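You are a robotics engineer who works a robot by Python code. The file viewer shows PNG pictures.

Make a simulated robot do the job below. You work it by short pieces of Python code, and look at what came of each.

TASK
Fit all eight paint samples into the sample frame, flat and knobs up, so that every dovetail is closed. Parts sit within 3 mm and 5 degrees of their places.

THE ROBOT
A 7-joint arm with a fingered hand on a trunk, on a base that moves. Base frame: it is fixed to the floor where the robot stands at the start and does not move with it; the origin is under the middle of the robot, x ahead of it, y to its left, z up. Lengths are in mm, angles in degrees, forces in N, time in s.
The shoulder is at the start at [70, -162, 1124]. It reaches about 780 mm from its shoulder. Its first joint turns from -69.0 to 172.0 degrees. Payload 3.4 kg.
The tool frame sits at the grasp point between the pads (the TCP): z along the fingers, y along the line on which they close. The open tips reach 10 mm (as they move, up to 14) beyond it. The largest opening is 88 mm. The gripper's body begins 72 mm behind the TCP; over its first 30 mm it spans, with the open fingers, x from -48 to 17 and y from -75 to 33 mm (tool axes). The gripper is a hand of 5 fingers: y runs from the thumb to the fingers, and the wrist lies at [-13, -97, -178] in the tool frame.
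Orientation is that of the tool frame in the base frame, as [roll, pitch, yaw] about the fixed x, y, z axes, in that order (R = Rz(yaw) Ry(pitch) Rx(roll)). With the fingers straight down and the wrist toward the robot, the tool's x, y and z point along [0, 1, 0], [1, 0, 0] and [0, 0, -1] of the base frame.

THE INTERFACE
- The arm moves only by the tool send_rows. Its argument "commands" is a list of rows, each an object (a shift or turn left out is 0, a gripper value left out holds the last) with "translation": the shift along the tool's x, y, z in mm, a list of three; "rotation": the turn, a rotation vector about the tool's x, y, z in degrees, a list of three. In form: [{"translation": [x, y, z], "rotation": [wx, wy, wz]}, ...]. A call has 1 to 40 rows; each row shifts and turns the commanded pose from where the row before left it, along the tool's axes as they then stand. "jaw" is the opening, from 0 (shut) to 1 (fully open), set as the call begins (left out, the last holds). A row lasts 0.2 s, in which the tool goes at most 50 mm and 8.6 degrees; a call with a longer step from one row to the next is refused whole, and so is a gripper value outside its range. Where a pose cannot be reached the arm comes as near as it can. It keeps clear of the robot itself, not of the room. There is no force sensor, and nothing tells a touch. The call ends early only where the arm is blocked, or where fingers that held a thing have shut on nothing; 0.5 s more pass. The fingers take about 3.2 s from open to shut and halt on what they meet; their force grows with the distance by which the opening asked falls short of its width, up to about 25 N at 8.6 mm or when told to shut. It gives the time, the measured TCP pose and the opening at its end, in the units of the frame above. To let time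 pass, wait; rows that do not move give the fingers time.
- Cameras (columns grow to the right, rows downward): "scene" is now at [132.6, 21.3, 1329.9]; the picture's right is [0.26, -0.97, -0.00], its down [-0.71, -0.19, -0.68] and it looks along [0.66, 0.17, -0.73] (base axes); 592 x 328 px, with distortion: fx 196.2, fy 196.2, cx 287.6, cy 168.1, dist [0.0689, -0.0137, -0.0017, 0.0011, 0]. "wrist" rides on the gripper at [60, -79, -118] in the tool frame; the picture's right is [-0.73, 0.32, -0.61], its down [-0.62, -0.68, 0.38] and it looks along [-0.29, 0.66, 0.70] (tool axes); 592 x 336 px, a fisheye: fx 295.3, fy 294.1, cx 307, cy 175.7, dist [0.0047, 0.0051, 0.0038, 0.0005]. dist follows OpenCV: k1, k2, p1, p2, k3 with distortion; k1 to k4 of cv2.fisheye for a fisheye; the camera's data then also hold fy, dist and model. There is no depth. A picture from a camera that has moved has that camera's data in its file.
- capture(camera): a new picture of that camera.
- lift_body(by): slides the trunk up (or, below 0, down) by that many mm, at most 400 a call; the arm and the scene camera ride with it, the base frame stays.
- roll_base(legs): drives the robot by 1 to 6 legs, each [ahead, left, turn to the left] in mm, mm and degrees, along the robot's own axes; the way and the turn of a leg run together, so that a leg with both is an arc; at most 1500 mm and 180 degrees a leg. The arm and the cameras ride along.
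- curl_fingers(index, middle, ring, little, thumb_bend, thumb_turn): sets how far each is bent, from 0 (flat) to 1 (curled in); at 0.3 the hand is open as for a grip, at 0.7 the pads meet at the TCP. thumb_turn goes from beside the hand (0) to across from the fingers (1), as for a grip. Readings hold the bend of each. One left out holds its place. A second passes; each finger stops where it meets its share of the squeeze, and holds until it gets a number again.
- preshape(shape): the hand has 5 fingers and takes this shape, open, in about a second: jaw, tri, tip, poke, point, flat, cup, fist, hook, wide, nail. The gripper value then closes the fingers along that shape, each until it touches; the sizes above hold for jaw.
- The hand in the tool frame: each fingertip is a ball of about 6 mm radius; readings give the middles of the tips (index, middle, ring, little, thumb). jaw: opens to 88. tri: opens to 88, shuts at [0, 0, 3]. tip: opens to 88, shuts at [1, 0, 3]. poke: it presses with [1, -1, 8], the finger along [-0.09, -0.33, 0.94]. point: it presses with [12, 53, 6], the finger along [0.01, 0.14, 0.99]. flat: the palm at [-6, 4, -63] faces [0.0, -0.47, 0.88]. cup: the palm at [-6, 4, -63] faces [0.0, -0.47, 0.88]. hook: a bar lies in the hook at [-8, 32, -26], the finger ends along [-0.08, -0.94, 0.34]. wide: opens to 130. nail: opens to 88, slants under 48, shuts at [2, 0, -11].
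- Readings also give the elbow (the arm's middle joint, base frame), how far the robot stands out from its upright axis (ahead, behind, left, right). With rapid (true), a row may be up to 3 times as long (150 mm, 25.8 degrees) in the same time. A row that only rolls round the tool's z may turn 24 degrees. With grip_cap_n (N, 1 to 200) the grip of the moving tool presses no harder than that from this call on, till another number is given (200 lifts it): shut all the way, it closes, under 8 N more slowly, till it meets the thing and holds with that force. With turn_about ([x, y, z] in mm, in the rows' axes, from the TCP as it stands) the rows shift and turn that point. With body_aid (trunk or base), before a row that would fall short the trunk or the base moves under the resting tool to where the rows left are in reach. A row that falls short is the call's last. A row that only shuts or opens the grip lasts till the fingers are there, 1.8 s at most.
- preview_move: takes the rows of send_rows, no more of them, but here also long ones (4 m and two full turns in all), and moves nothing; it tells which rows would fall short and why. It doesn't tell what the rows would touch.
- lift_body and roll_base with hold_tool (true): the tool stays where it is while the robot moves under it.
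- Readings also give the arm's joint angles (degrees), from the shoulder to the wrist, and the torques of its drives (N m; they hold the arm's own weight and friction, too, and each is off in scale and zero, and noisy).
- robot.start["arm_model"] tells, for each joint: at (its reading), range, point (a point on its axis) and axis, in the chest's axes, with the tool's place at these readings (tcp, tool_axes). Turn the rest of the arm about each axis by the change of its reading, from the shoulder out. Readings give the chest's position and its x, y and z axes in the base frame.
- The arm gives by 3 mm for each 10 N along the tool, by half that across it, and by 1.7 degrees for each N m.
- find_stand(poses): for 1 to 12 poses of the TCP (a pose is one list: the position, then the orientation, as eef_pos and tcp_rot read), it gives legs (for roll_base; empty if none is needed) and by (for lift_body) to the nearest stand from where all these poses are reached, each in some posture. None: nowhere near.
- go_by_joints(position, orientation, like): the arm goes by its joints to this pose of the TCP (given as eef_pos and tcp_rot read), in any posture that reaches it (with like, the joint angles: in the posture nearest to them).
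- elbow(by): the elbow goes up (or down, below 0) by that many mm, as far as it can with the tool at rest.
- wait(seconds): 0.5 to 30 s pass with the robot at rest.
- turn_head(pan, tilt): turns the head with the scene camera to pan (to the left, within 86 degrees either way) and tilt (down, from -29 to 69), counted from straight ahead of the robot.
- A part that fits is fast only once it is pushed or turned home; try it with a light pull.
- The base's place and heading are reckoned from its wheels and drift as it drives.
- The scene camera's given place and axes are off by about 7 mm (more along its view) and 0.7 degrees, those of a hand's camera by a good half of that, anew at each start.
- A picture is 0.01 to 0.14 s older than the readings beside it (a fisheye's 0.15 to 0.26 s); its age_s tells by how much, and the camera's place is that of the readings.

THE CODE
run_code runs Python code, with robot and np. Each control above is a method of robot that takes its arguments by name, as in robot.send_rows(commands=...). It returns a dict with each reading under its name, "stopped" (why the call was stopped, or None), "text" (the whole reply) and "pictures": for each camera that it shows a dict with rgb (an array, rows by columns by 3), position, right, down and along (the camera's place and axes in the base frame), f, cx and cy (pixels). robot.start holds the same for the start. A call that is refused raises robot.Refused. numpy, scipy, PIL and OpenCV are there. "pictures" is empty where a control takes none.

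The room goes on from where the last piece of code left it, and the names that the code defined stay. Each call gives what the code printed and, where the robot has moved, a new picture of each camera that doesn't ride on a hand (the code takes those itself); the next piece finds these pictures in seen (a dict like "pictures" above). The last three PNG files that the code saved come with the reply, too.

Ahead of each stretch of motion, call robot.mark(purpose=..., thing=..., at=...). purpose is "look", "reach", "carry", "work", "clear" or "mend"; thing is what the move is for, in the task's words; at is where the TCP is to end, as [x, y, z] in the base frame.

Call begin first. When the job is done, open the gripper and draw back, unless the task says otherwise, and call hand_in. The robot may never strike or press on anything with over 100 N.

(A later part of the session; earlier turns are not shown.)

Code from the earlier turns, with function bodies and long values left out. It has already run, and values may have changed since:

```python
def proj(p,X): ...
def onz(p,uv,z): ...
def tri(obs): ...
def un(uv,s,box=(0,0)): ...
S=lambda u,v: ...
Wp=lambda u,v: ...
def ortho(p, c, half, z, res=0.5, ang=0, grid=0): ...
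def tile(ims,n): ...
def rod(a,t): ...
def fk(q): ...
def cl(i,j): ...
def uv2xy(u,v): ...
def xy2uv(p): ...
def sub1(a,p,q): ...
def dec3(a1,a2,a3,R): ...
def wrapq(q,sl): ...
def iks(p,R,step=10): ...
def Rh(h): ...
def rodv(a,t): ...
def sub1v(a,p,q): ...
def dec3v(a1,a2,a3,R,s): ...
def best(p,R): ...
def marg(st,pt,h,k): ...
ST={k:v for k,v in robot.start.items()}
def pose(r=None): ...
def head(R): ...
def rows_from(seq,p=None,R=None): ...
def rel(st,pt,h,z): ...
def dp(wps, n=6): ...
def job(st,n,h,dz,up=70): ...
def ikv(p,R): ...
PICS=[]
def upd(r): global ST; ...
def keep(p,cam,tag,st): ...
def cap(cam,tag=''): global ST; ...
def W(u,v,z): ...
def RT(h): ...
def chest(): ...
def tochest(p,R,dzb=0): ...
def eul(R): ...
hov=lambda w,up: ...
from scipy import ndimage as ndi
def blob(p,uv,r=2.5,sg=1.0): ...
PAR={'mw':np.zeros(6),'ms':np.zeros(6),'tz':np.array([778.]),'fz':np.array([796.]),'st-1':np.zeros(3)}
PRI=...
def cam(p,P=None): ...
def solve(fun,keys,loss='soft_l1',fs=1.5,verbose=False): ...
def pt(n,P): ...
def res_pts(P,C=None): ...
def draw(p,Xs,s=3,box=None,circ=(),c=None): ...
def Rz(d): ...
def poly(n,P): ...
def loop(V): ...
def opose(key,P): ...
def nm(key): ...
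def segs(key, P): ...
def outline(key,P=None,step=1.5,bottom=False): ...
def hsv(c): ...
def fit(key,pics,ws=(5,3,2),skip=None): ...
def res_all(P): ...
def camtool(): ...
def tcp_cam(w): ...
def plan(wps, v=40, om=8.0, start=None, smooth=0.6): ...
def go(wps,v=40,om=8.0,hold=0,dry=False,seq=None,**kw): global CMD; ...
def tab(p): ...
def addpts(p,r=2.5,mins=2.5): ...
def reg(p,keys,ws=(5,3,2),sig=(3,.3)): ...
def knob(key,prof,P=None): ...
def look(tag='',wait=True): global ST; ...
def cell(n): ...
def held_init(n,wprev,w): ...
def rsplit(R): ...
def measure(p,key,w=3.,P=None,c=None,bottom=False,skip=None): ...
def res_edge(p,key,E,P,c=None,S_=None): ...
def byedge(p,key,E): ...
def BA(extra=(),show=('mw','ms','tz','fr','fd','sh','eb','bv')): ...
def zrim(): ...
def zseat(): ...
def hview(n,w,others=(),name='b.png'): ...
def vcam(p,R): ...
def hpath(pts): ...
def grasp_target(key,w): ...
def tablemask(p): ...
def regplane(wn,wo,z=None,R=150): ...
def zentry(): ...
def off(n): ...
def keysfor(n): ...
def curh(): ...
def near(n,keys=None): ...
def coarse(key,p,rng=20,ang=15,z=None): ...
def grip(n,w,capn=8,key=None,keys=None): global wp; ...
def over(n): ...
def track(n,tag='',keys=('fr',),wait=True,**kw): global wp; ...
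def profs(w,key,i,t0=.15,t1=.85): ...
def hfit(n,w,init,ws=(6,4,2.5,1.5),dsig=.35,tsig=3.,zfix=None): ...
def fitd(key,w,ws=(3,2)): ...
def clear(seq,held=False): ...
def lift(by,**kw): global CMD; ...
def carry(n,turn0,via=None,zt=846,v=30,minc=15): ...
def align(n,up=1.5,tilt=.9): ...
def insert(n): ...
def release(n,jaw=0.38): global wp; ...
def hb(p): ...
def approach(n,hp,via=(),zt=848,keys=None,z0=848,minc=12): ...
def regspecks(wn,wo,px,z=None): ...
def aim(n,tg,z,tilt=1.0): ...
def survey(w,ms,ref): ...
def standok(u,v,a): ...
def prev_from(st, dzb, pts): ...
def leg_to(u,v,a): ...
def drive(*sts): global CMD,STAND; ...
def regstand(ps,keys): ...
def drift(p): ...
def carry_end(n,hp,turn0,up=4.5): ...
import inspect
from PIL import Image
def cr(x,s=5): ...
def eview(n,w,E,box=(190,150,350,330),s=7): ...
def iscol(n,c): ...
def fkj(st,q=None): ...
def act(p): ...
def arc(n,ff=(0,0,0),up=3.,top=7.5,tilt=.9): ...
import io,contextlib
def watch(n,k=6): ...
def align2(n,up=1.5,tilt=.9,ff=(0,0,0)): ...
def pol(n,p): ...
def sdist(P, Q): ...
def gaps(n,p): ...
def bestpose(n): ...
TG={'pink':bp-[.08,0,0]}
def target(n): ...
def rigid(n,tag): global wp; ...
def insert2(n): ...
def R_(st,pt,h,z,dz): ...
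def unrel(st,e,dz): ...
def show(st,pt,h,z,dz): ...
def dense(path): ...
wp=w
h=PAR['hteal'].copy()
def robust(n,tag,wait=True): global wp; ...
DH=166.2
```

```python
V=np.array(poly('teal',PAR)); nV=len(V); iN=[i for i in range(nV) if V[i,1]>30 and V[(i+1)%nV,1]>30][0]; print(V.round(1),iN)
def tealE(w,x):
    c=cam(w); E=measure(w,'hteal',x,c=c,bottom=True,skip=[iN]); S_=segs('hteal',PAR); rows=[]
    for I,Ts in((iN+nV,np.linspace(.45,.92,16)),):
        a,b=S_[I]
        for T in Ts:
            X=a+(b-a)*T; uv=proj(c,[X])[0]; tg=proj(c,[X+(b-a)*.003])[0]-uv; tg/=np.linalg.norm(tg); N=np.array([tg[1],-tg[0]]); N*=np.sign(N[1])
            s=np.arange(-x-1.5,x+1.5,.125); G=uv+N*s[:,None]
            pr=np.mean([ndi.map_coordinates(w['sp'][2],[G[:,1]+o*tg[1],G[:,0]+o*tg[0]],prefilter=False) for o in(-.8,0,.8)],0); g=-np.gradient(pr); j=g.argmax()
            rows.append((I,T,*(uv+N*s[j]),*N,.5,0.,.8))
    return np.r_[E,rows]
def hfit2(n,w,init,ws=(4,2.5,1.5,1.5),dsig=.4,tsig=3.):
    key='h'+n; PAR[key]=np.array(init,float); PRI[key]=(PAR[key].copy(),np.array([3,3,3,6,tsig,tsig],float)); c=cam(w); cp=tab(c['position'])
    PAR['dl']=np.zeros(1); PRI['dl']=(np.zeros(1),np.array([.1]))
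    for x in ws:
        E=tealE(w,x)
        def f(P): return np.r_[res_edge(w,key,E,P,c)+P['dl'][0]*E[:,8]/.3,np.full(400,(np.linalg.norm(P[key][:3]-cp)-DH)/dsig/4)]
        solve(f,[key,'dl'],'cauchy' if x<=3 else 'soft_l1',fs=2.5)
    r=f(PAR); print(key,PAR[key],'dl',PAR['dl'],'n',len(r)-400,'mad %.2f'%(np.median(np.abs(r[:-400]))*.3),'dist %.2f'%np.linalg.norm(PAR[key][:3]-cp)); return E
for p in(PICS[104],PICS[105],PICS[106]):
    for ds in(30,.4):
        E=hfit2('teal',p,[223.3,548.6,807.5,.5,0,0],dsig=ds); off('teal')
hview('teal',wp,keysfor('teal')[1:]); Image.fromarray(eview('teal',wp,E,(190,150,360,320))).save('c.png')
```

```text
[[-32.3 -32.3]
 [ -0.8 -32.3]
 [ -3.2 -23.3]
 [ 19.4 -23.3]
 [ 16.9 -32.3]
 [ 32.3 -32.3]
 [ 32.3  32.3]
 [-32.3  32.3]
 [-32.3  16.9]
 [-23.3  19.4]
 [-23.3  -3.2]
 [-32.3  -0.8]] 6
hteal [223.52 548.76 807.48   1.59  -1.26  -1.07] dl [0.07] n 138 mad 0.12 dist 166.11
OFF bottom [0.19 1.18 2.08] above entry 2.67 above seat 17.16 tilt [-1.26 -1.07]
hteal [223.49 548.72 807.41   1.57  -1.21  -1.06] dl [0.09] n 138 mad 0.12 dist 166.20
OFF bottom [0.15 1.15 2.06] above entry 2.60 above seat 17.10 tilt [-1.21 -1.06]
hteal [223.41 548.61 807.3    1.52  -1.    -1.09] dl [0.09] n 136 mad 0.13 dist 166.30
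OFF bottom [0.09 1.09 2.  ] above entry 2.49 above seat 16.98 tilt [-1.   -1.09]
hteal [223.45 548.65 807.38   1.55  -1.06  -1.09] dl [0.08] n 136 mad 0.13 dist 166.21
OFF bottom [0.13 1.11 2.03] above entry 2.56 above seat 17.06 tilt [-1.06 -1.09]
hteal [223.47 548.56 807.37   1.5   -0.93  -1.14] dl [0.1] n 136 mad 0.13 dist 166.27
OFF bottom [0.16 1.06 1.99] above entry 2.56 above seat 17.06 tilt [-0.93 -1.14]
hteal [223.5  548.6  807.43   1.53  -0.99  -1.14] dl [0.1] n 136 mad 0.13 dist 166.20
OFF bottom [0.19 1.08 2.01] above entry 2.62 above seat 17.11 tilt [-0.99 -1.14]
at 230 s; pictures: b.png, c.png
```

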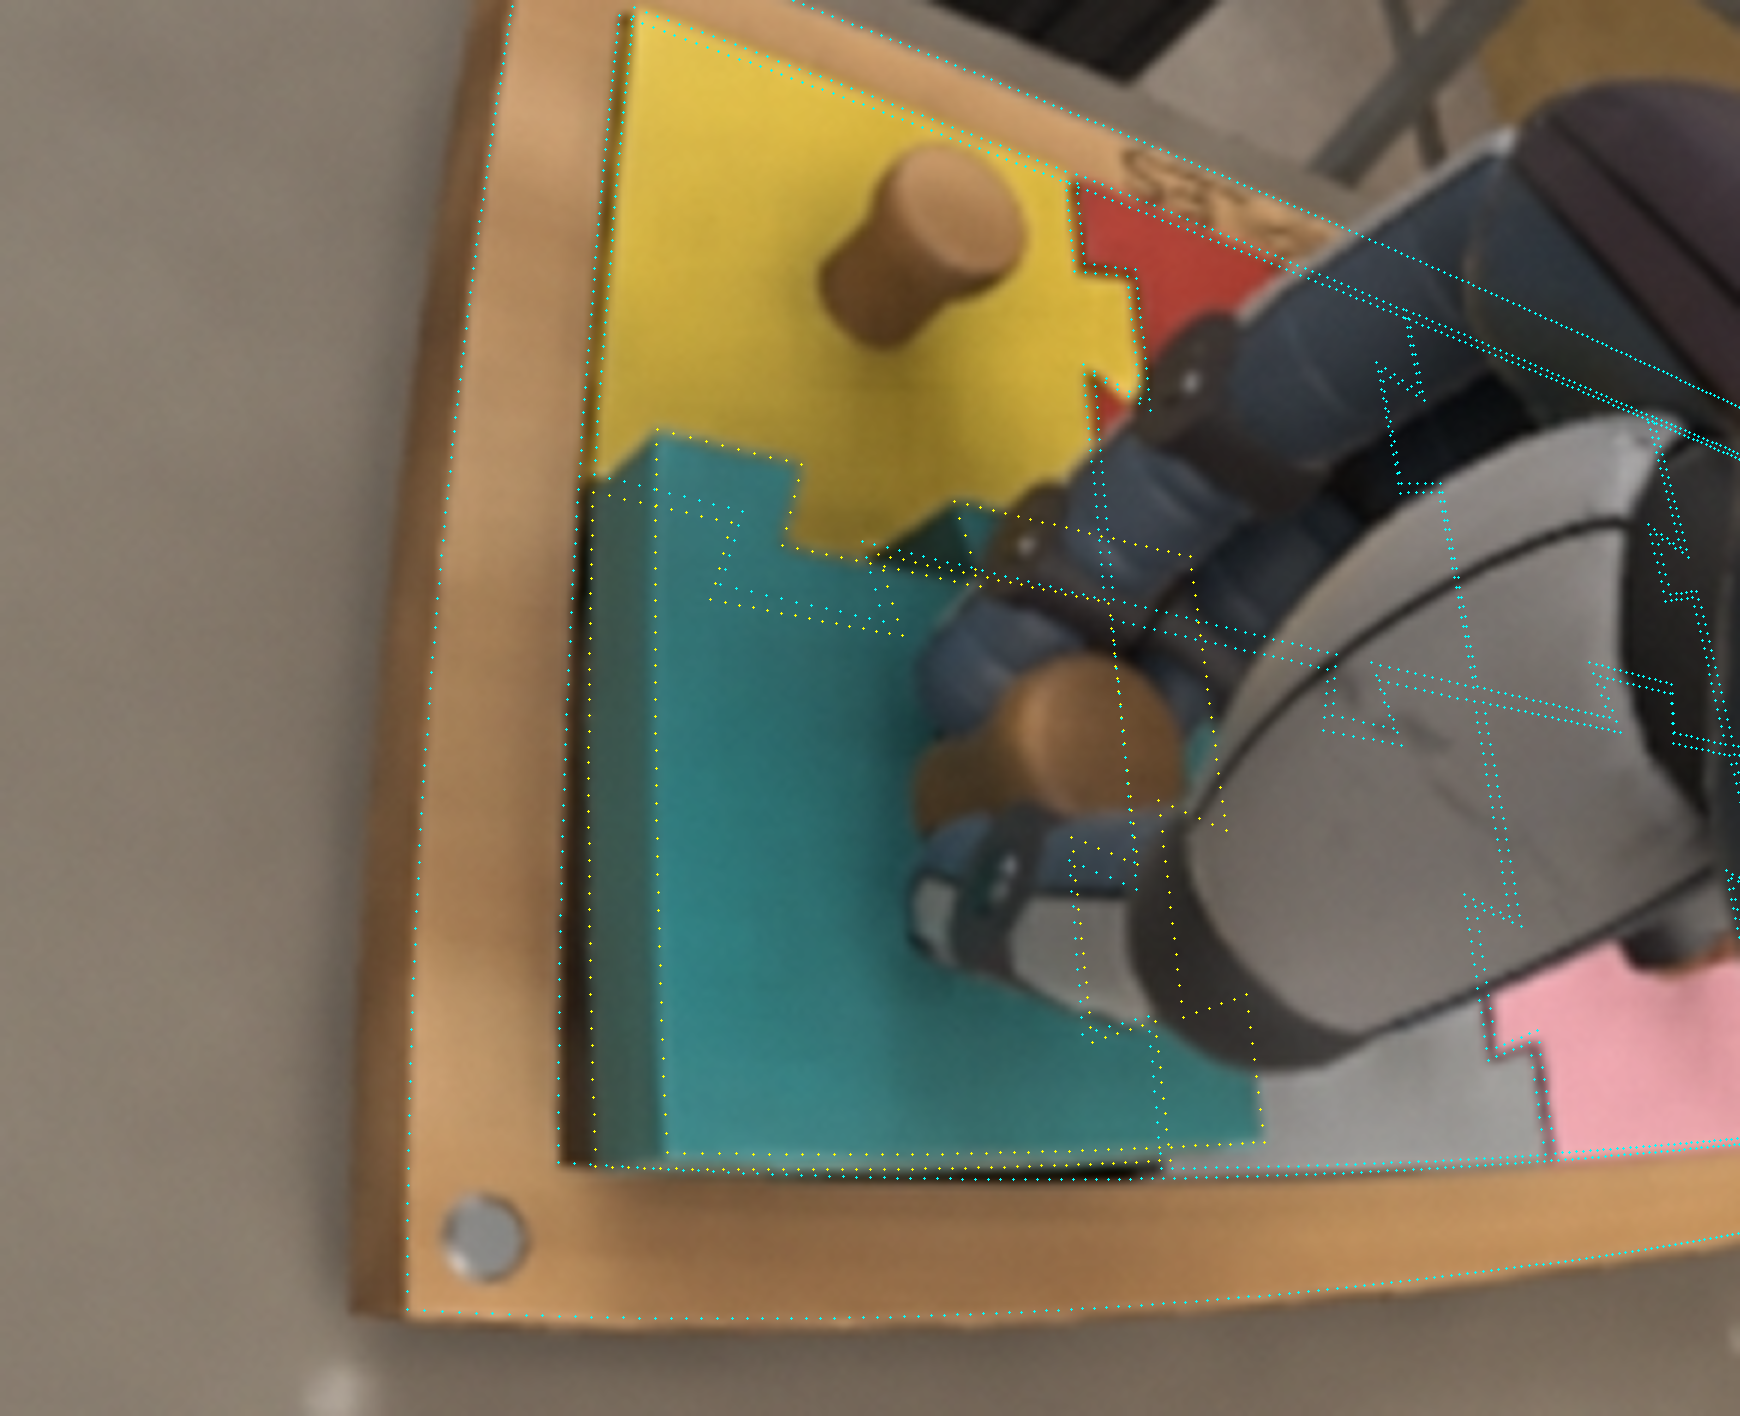

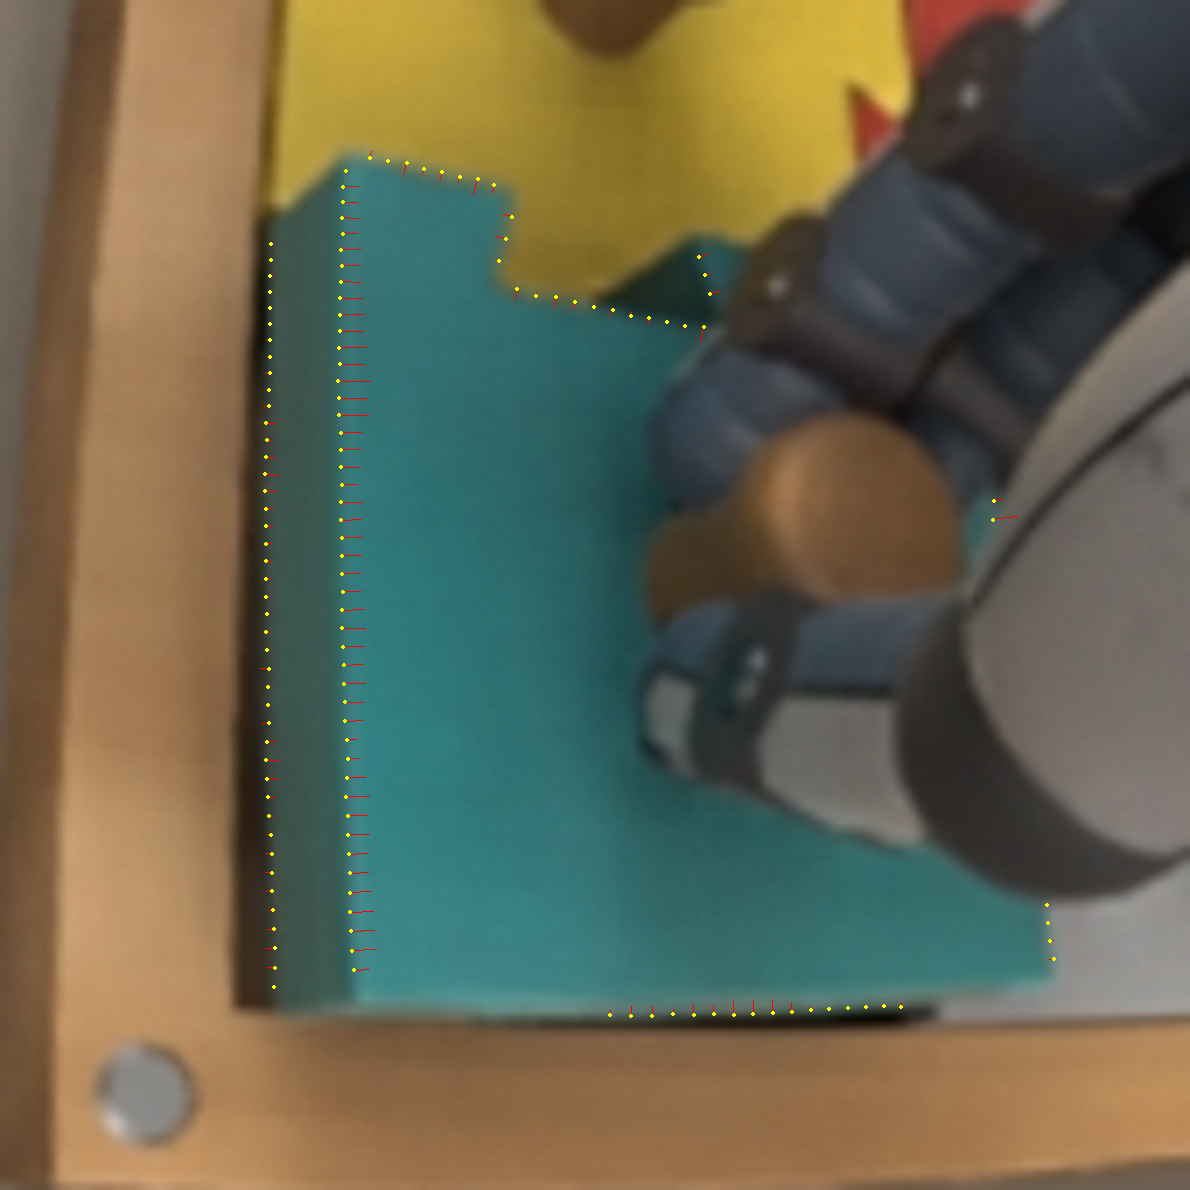

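```python
def tteal(tag):
    global wp
    w_=wp; w=look(tag); reg(w,keysfor('teal'),(6,4,3,2,1.5),(1.5,.13)); i0=np.array(held_init('teal',w_,w)); print('rigid',i0)
    E=hfit2('teal',w,i0); wp=w; hview('teal',w,keysfor('teal')[1:]); Image.fromarray(eview('teal',w,E,(190,150,360,320))).save('c.png'); print('gap',ST['finger_gap']); return off('teal')
go([aim('teal',target('teal'),zentry()+1.1,.7)],v=2.5,om=1.3)
e=tteal('teal aligned')
```

```text
t 231.3 stop None pos [585.7, -51.0, 816.7] rot [178.2, -1.0, -102.4] gap 4.9 q [71.5, 64.8, -120.7, 102.2, 115.6, -56.4, -117.4] chest [227.3, 16.8, 1240.9] base [221.9, 19.4, 32.1]
rows 3 err [-1.    0.43 -1.9 ] [-0.23 -0.    0.26]
pic 107 tcp by cam [225.95 542.84 818.43] -cmd [-1.42 -0.45 -0.17] [-0.18 -0.21 -0.07] gap 4.7
reg 107 shift [ 2.18 -0.15 -1.2 ] turn [ 0.14 -0.05  0.13] n 406 mad 0.16
rigid [224.02 546.7  805.03  -0.64  -0.45  -0.11]
hteal [224.92 546.   804.72  -1.7    2.02  -2.03] dl [0.31] n 127 mad 0.14 dist 166.13
gap 4.7
OFF bottom [ 1.84 -0.76 -1.21] above entry -0.10 above seat 14.40 tilt [ 2.02 -2.03]
at 232 s; pictures: scene, b.png, c.png
```

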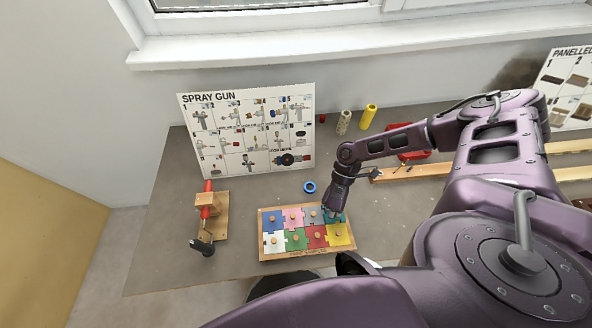

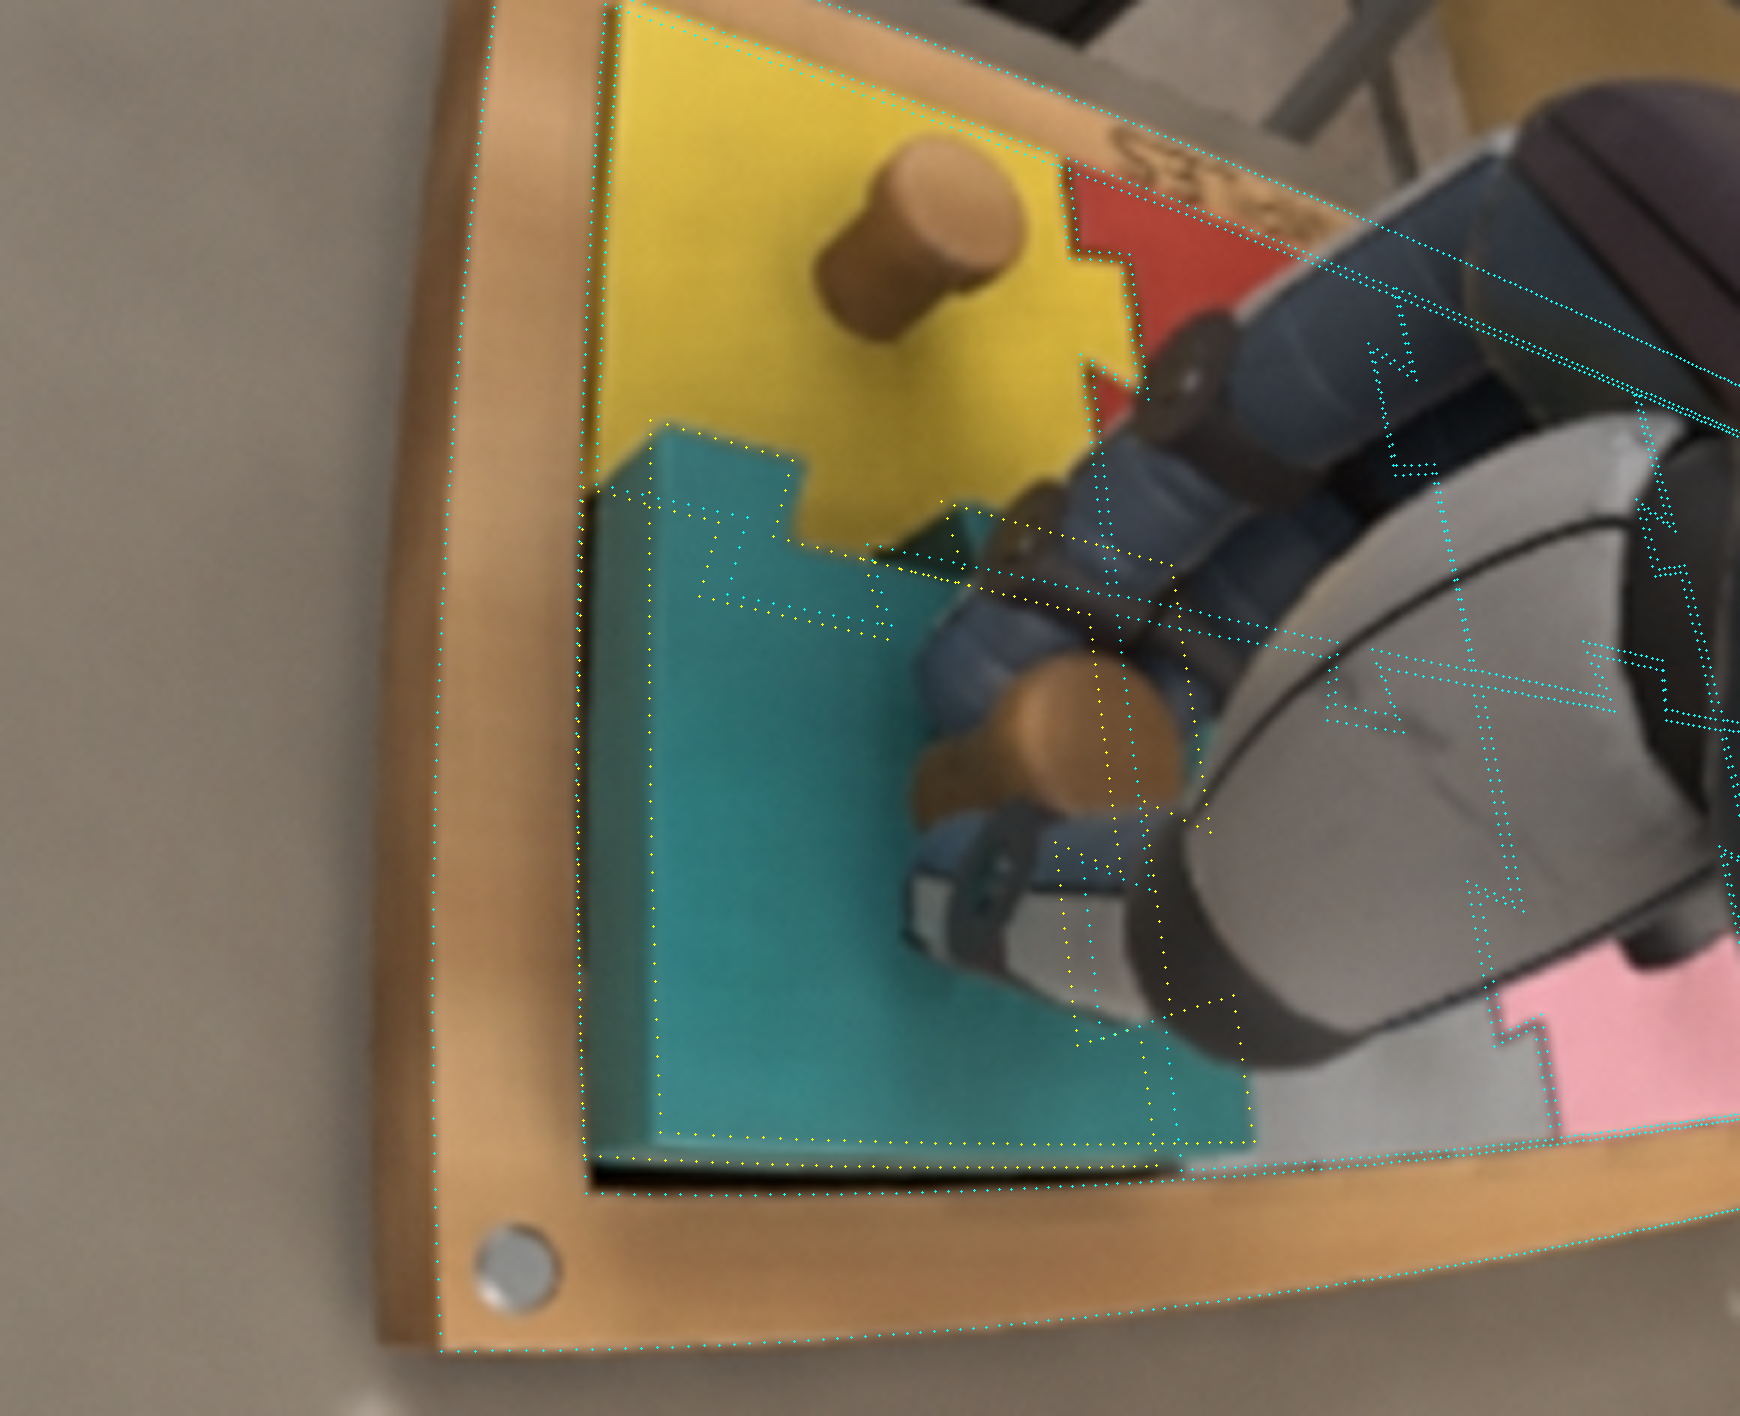

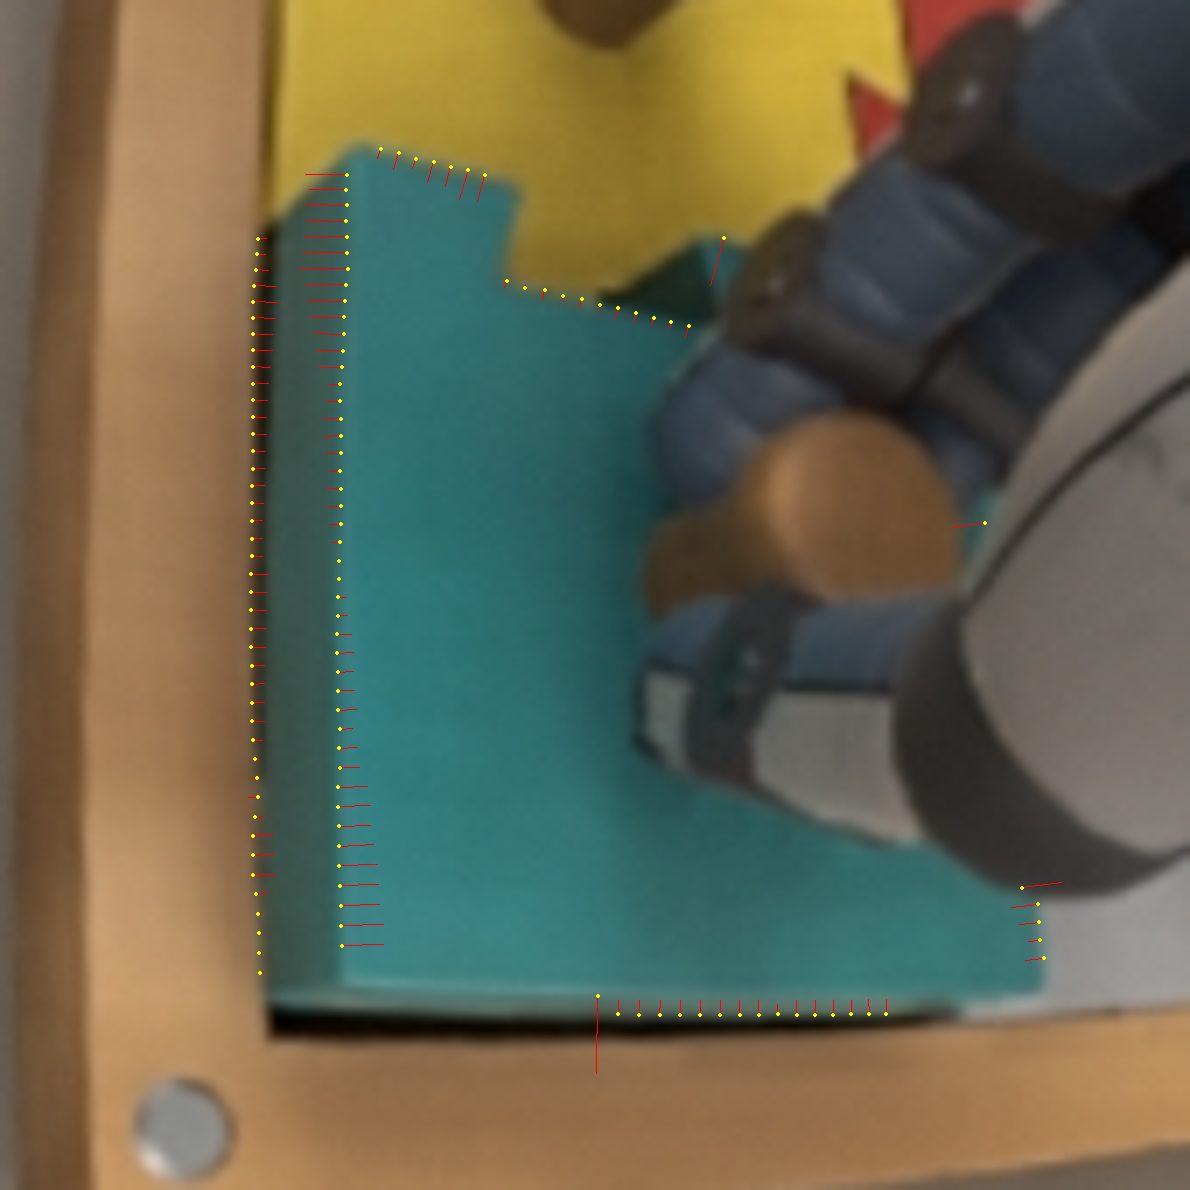

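```python
def edgepts(w,c,a,b,Ts,x,chan,dirv):
    rows=[]
    for T in Ts:
        X=a+(b-a)*T; uv=proj(c,[X])[0]; tg=proj(c,[X+(b-a)*.003])[0]-uv; tg/=np.linalg.norm(tg); N=np.array([tg[1],-tg[0]]); N*=np.sign(N@dirv)
        s=np.arange(-x-1.,x+1.,.125); G=uv+N*s[:,None]
        pr=sum(k*np.mean([ndi.map_coordinates(w['sp'][i],[G[:,1]+o*tg[1],G[:,0]+o*tg[0]],prefilter=False) for o in(-.8,0,.8)],0) for i,k in enumerate(chan) if k); g=-np.gradient(pr); j=g.argmax()
        if 0<j<len(s)-1 and g[j]>0: rows.append((T,*(uv+N*s[j]),*N))
    return rows
def tealE(w,x,east=None):
    c=cam(w); E=measure(w,'hteal',x,c=c,bottom=False,skip=[iN]); S_=segs('hteal',PAR)
    rows=[(iN+nV,*r,.5,0,.8) for r in edgepts(w,c,*S_[iN+nV],np.linspace(*FARR,24),x,(0,0,1),(0,1))]
    if EASTR: rows+=[(5+nV,*r,.5,0,.6) for r in edgepts(w,c,*S_[5+nV],np.linspace(*EASTR,12),x,(-.3,0,1),(-1,0))]
    return np.r_[E,rows] if rows else E
FARR=(.06,.9); EASTR=(.05,.5)
def hfit2(n,w,init,ws=(4,2.5,1.5,1.5),dsig=.4,tsig=3.,vert=(.2,.8)):
    key='h'+n; PAR[key]=np.array(init,float); PRI[key]=(PAR[key].copy(),np.array([3,3,3,6,tsig,tsig],float)); c=cam(w); cp=tab(c['position'])
    PAR['dl']=np.zeros(1); PRI['dl']=(np.zeros(1),np.array([.1]))
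    for x in ws:
        E=tealE(w,x); S_=segs(key,PAR)
        Vt=np.array([(i,*r) for i in(5,1) for r in edgepts(w,c,S_[i,0],S_[i+nV,0],np.linspace(*vert,5),x,(-1,0,0),(-1,-1))])
        def f(P):
            S2=segs(key,P); I=Vt[:,0].astype(int); X=S2[I,0]+(S2[I+nV,0]-S2[I,0])*Vt[:,1:2]; rv=((proj(c,X)-Vt[:,2:4])*Vt[:,4:6]).sum(1)
            return np.r_[res_edge(w,key,E,P,c,S2)+P['dl'][0]*E[:,8]/.3,(rv-VB)/.4,np.full(400,(np.linalg.norm(P[key][:3]-cp)-DH)/dsig/4)]
        sd,_=solve(f,[key,'dl'],'cauchy' if x<=3 else 'soft_l1',fs=2.5)
    r=f(PAR); print(key,PAR[key],'dl',PAR['dl'],'n',len(r)-400,'mad %.2f'%(np.median(np.abs(r[:-400]))*.3),'dist %.2f'%np.linalg.norm(PAR[key][:3]-cp),'vert',(r[len(E):-400]*.4).round(1)); return E
VB=.3
FARR=(.45,.9); EASTR=(.05,.9); hfit2('teal',PICS[106],[223.3,548.6,807.5,.5,0,0]); off('teal')
FARR=(.06,.9); EASTR=(.05,.5)
for y in(-.6,-2.5):
    E=hfit2('teal',wp,[224.02,546.7,805.03,y,-.45,-.11]); off('teal')
e=tteal('teal watch')
```

```text
hteal [223.63 548.61 807.41   1.71  -1.18  -1.3 ] dl [0.17] n 124 mad 0.09 dist 166.14 vert [-0.3 -0.2 -0.4 -0.4 -0.4 -0.4 -0.5 -0.5 -0.5 -0.5]
OFF bottom [0.35 1.05 2.2 ] above entry 2.60 above seat 17.09 tilt [-1.18 -1.3 ]
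hteal [224.24 546.82 804.93  -1.67  -1.53  -0.32] dl [0.22] n 120 mad 0.11 dist 166.12 vert [-0.4 -0.3 -0.3 -0.4 -0.3 -0.3 -0.4 -0.4 -0.4 -0.3]
OFF bottom [ 0.72 -0.83 -1.19] above entry 0.12 above seat 14.61 tilt [-1.53 -0.32]
hteal [224.24 546.82 804.93  -1.66  -1.55  -0.31] dl [0.22] n 120 mad 0.10 dist 166.12 vert [-0.4 -0.3 -0.3 -0.4 -0.3 -0.3 -0.4 -0.4 -0.4 -0.3]
OFF bottom [ 0.72 -0.84 -1.18] above entry 0.12 above seat 14.61 tilt [-1.55 -0.31]
pic 108 tcp by cam [225.85 542.86 818.44] -cmd [-1.52 -0.43 -0.16] [-0.17 -0.2  -0.06] gap 3.8
reg 108 shift [ 2.19 -0.27 -1.17] turn [ 0.17 -0.06  0.12] n 415 mad 0.17
rigid [224.15 546.81 804.94  -1.67  -1.51  -0.31]
hteal [224.59 546.55 804.72  -1.59  -1.16   0.19] dl [0.19] n 127 mad 0.11 dist 166.12 vert [-0.4 -0.3 -0.5 -0.5 -0.4 -0.5 -0.5 -0.5 -0.5 -0.4]
gap 3.8
OFF bottom [ 0.95 -1.01 -1.1 ] above entry -0.10 above seat 14.40 tilt [-1.16  0.19]
at 232 s; pictures: scene, b.png, c.png
```

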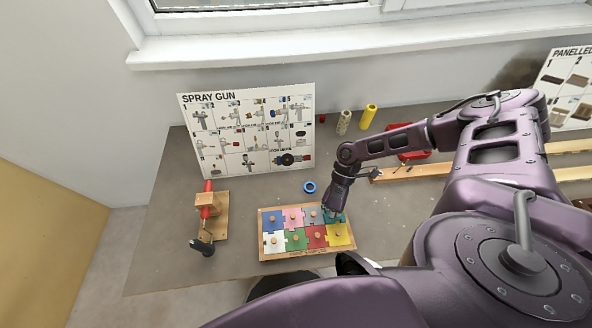

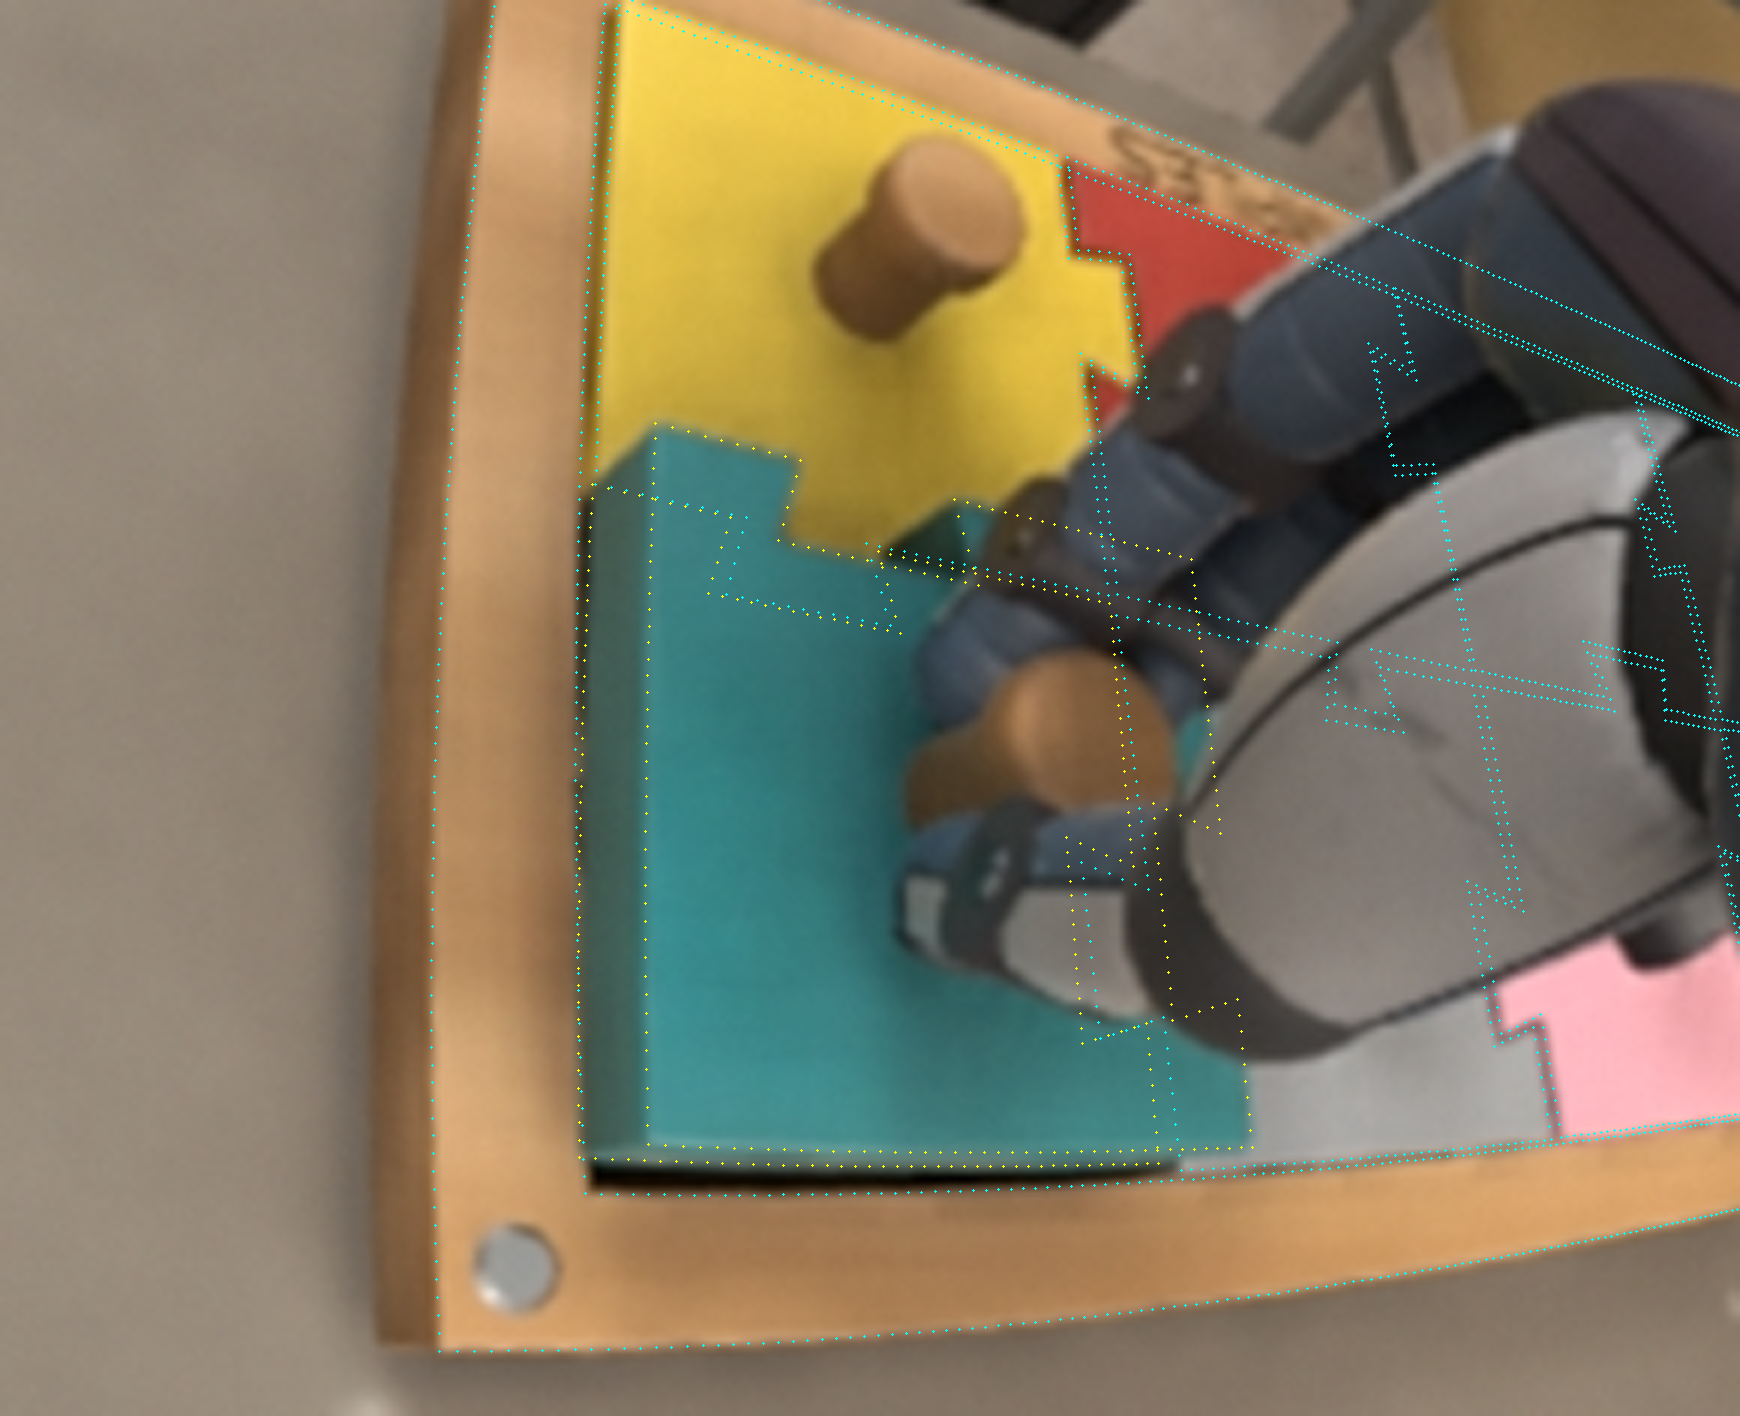

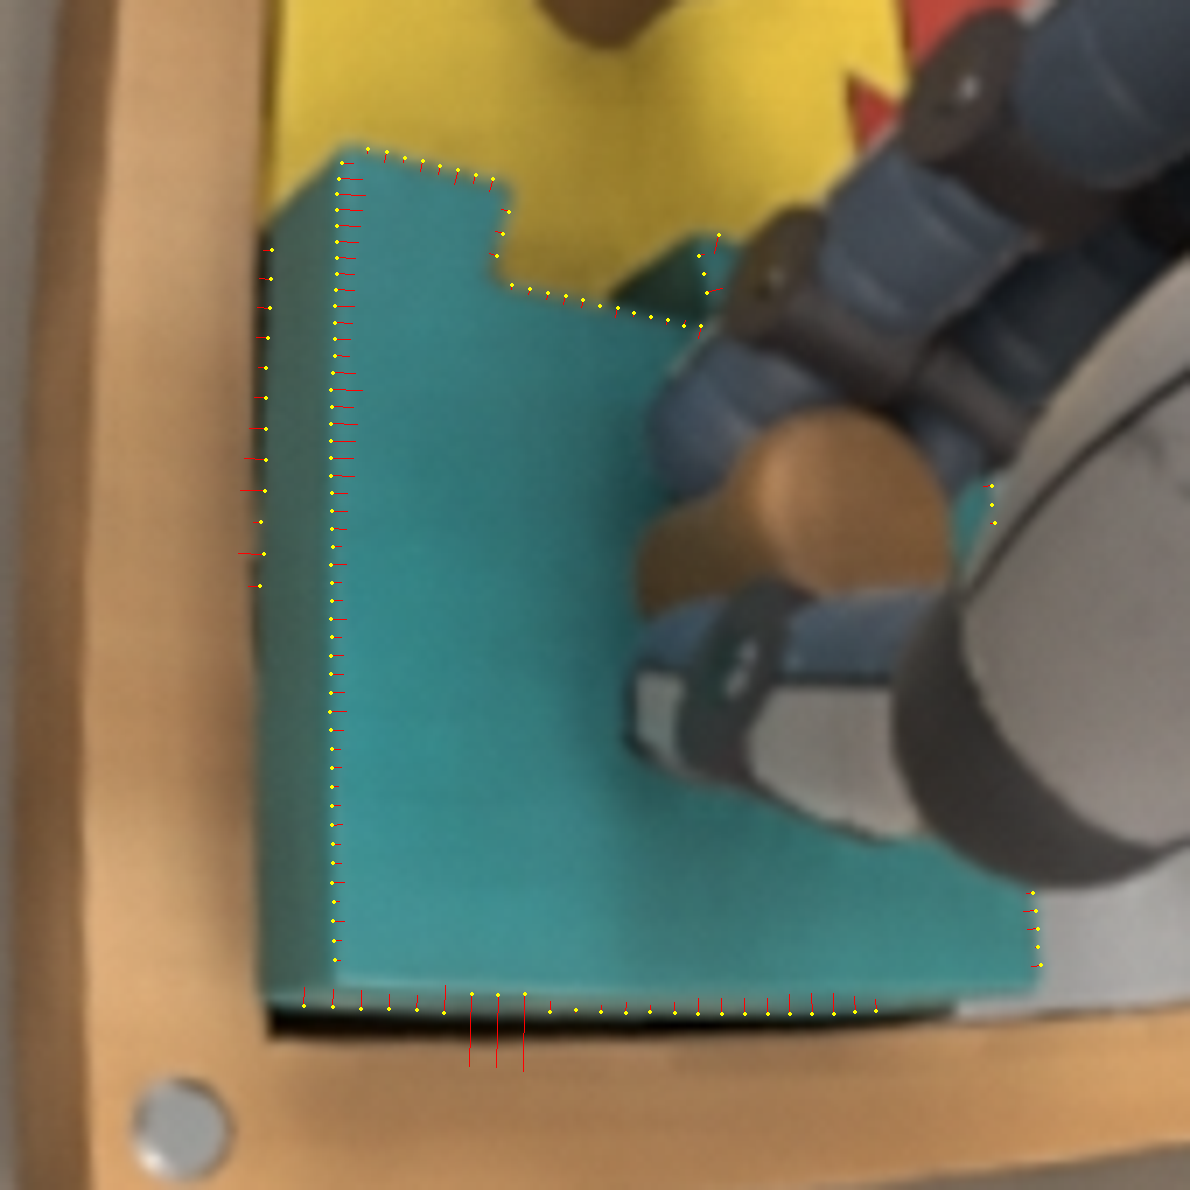

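```python
n='teal'; PAR['hteal']=np.array([224.25,546.85,804.8,-1.6,-1.3,0.])
seq=[aim(n,target(n),804.8,.6)]; seq+=plan([aim(n,target(n),zentry()-6,.6)],v=2.2,om=1,start=seq[0])
go(None,seq=seq)
w_=wp; w=look('teal entering'); reg(w,keysfor(n),(6,4,3,2,1.5),(1.5,.13)); i0=np.array(held_init(n,w_,w)); print('rigid',i0); PAR['hteal']=i0; wp=w; off(n); hview(n,w,keysfor(n)[1:])
Image.fromarray(w['rgb']).crop((190,150,360,320)).resize((1190,1190),Image.BICUBIC).save('c.png')
```

```text
t 233.8 stop None pos [587.1, -48.2, 813.3] rot [179.0, -0.6, -101.6] gap 3.8 q [70.9, 64.2, -120.7, 102.0, 114.3, -55.5, -117.6] chest [227.2, 16.9, 1240.9] base [221.9, 19.4, 32.1]
rows 5 err [0.18 2.55 0.74] [-0.25 -0.13 -0.05]
pic 109 tcp by cam [226.54 542.98 812.02] -cmd [-0.25 -0.73 -0.54] [ 0.02 -0.21 -0.05] gap 4.1
reg 109 shift [ 0.65  0.22 -0.09] turn [ 0.16 -0.14 -0.02] n 399 mad 0.16
rigid [223.47 547.82 799.35  -0.61  -0.34  -0.09]
OFF bottom [-0.11  0.47 -0.12] above entry -5.46 above seat 9.04 tilt [-0.34 -0.09]
at 234 s; pictures: scene, b.png, c.png
```

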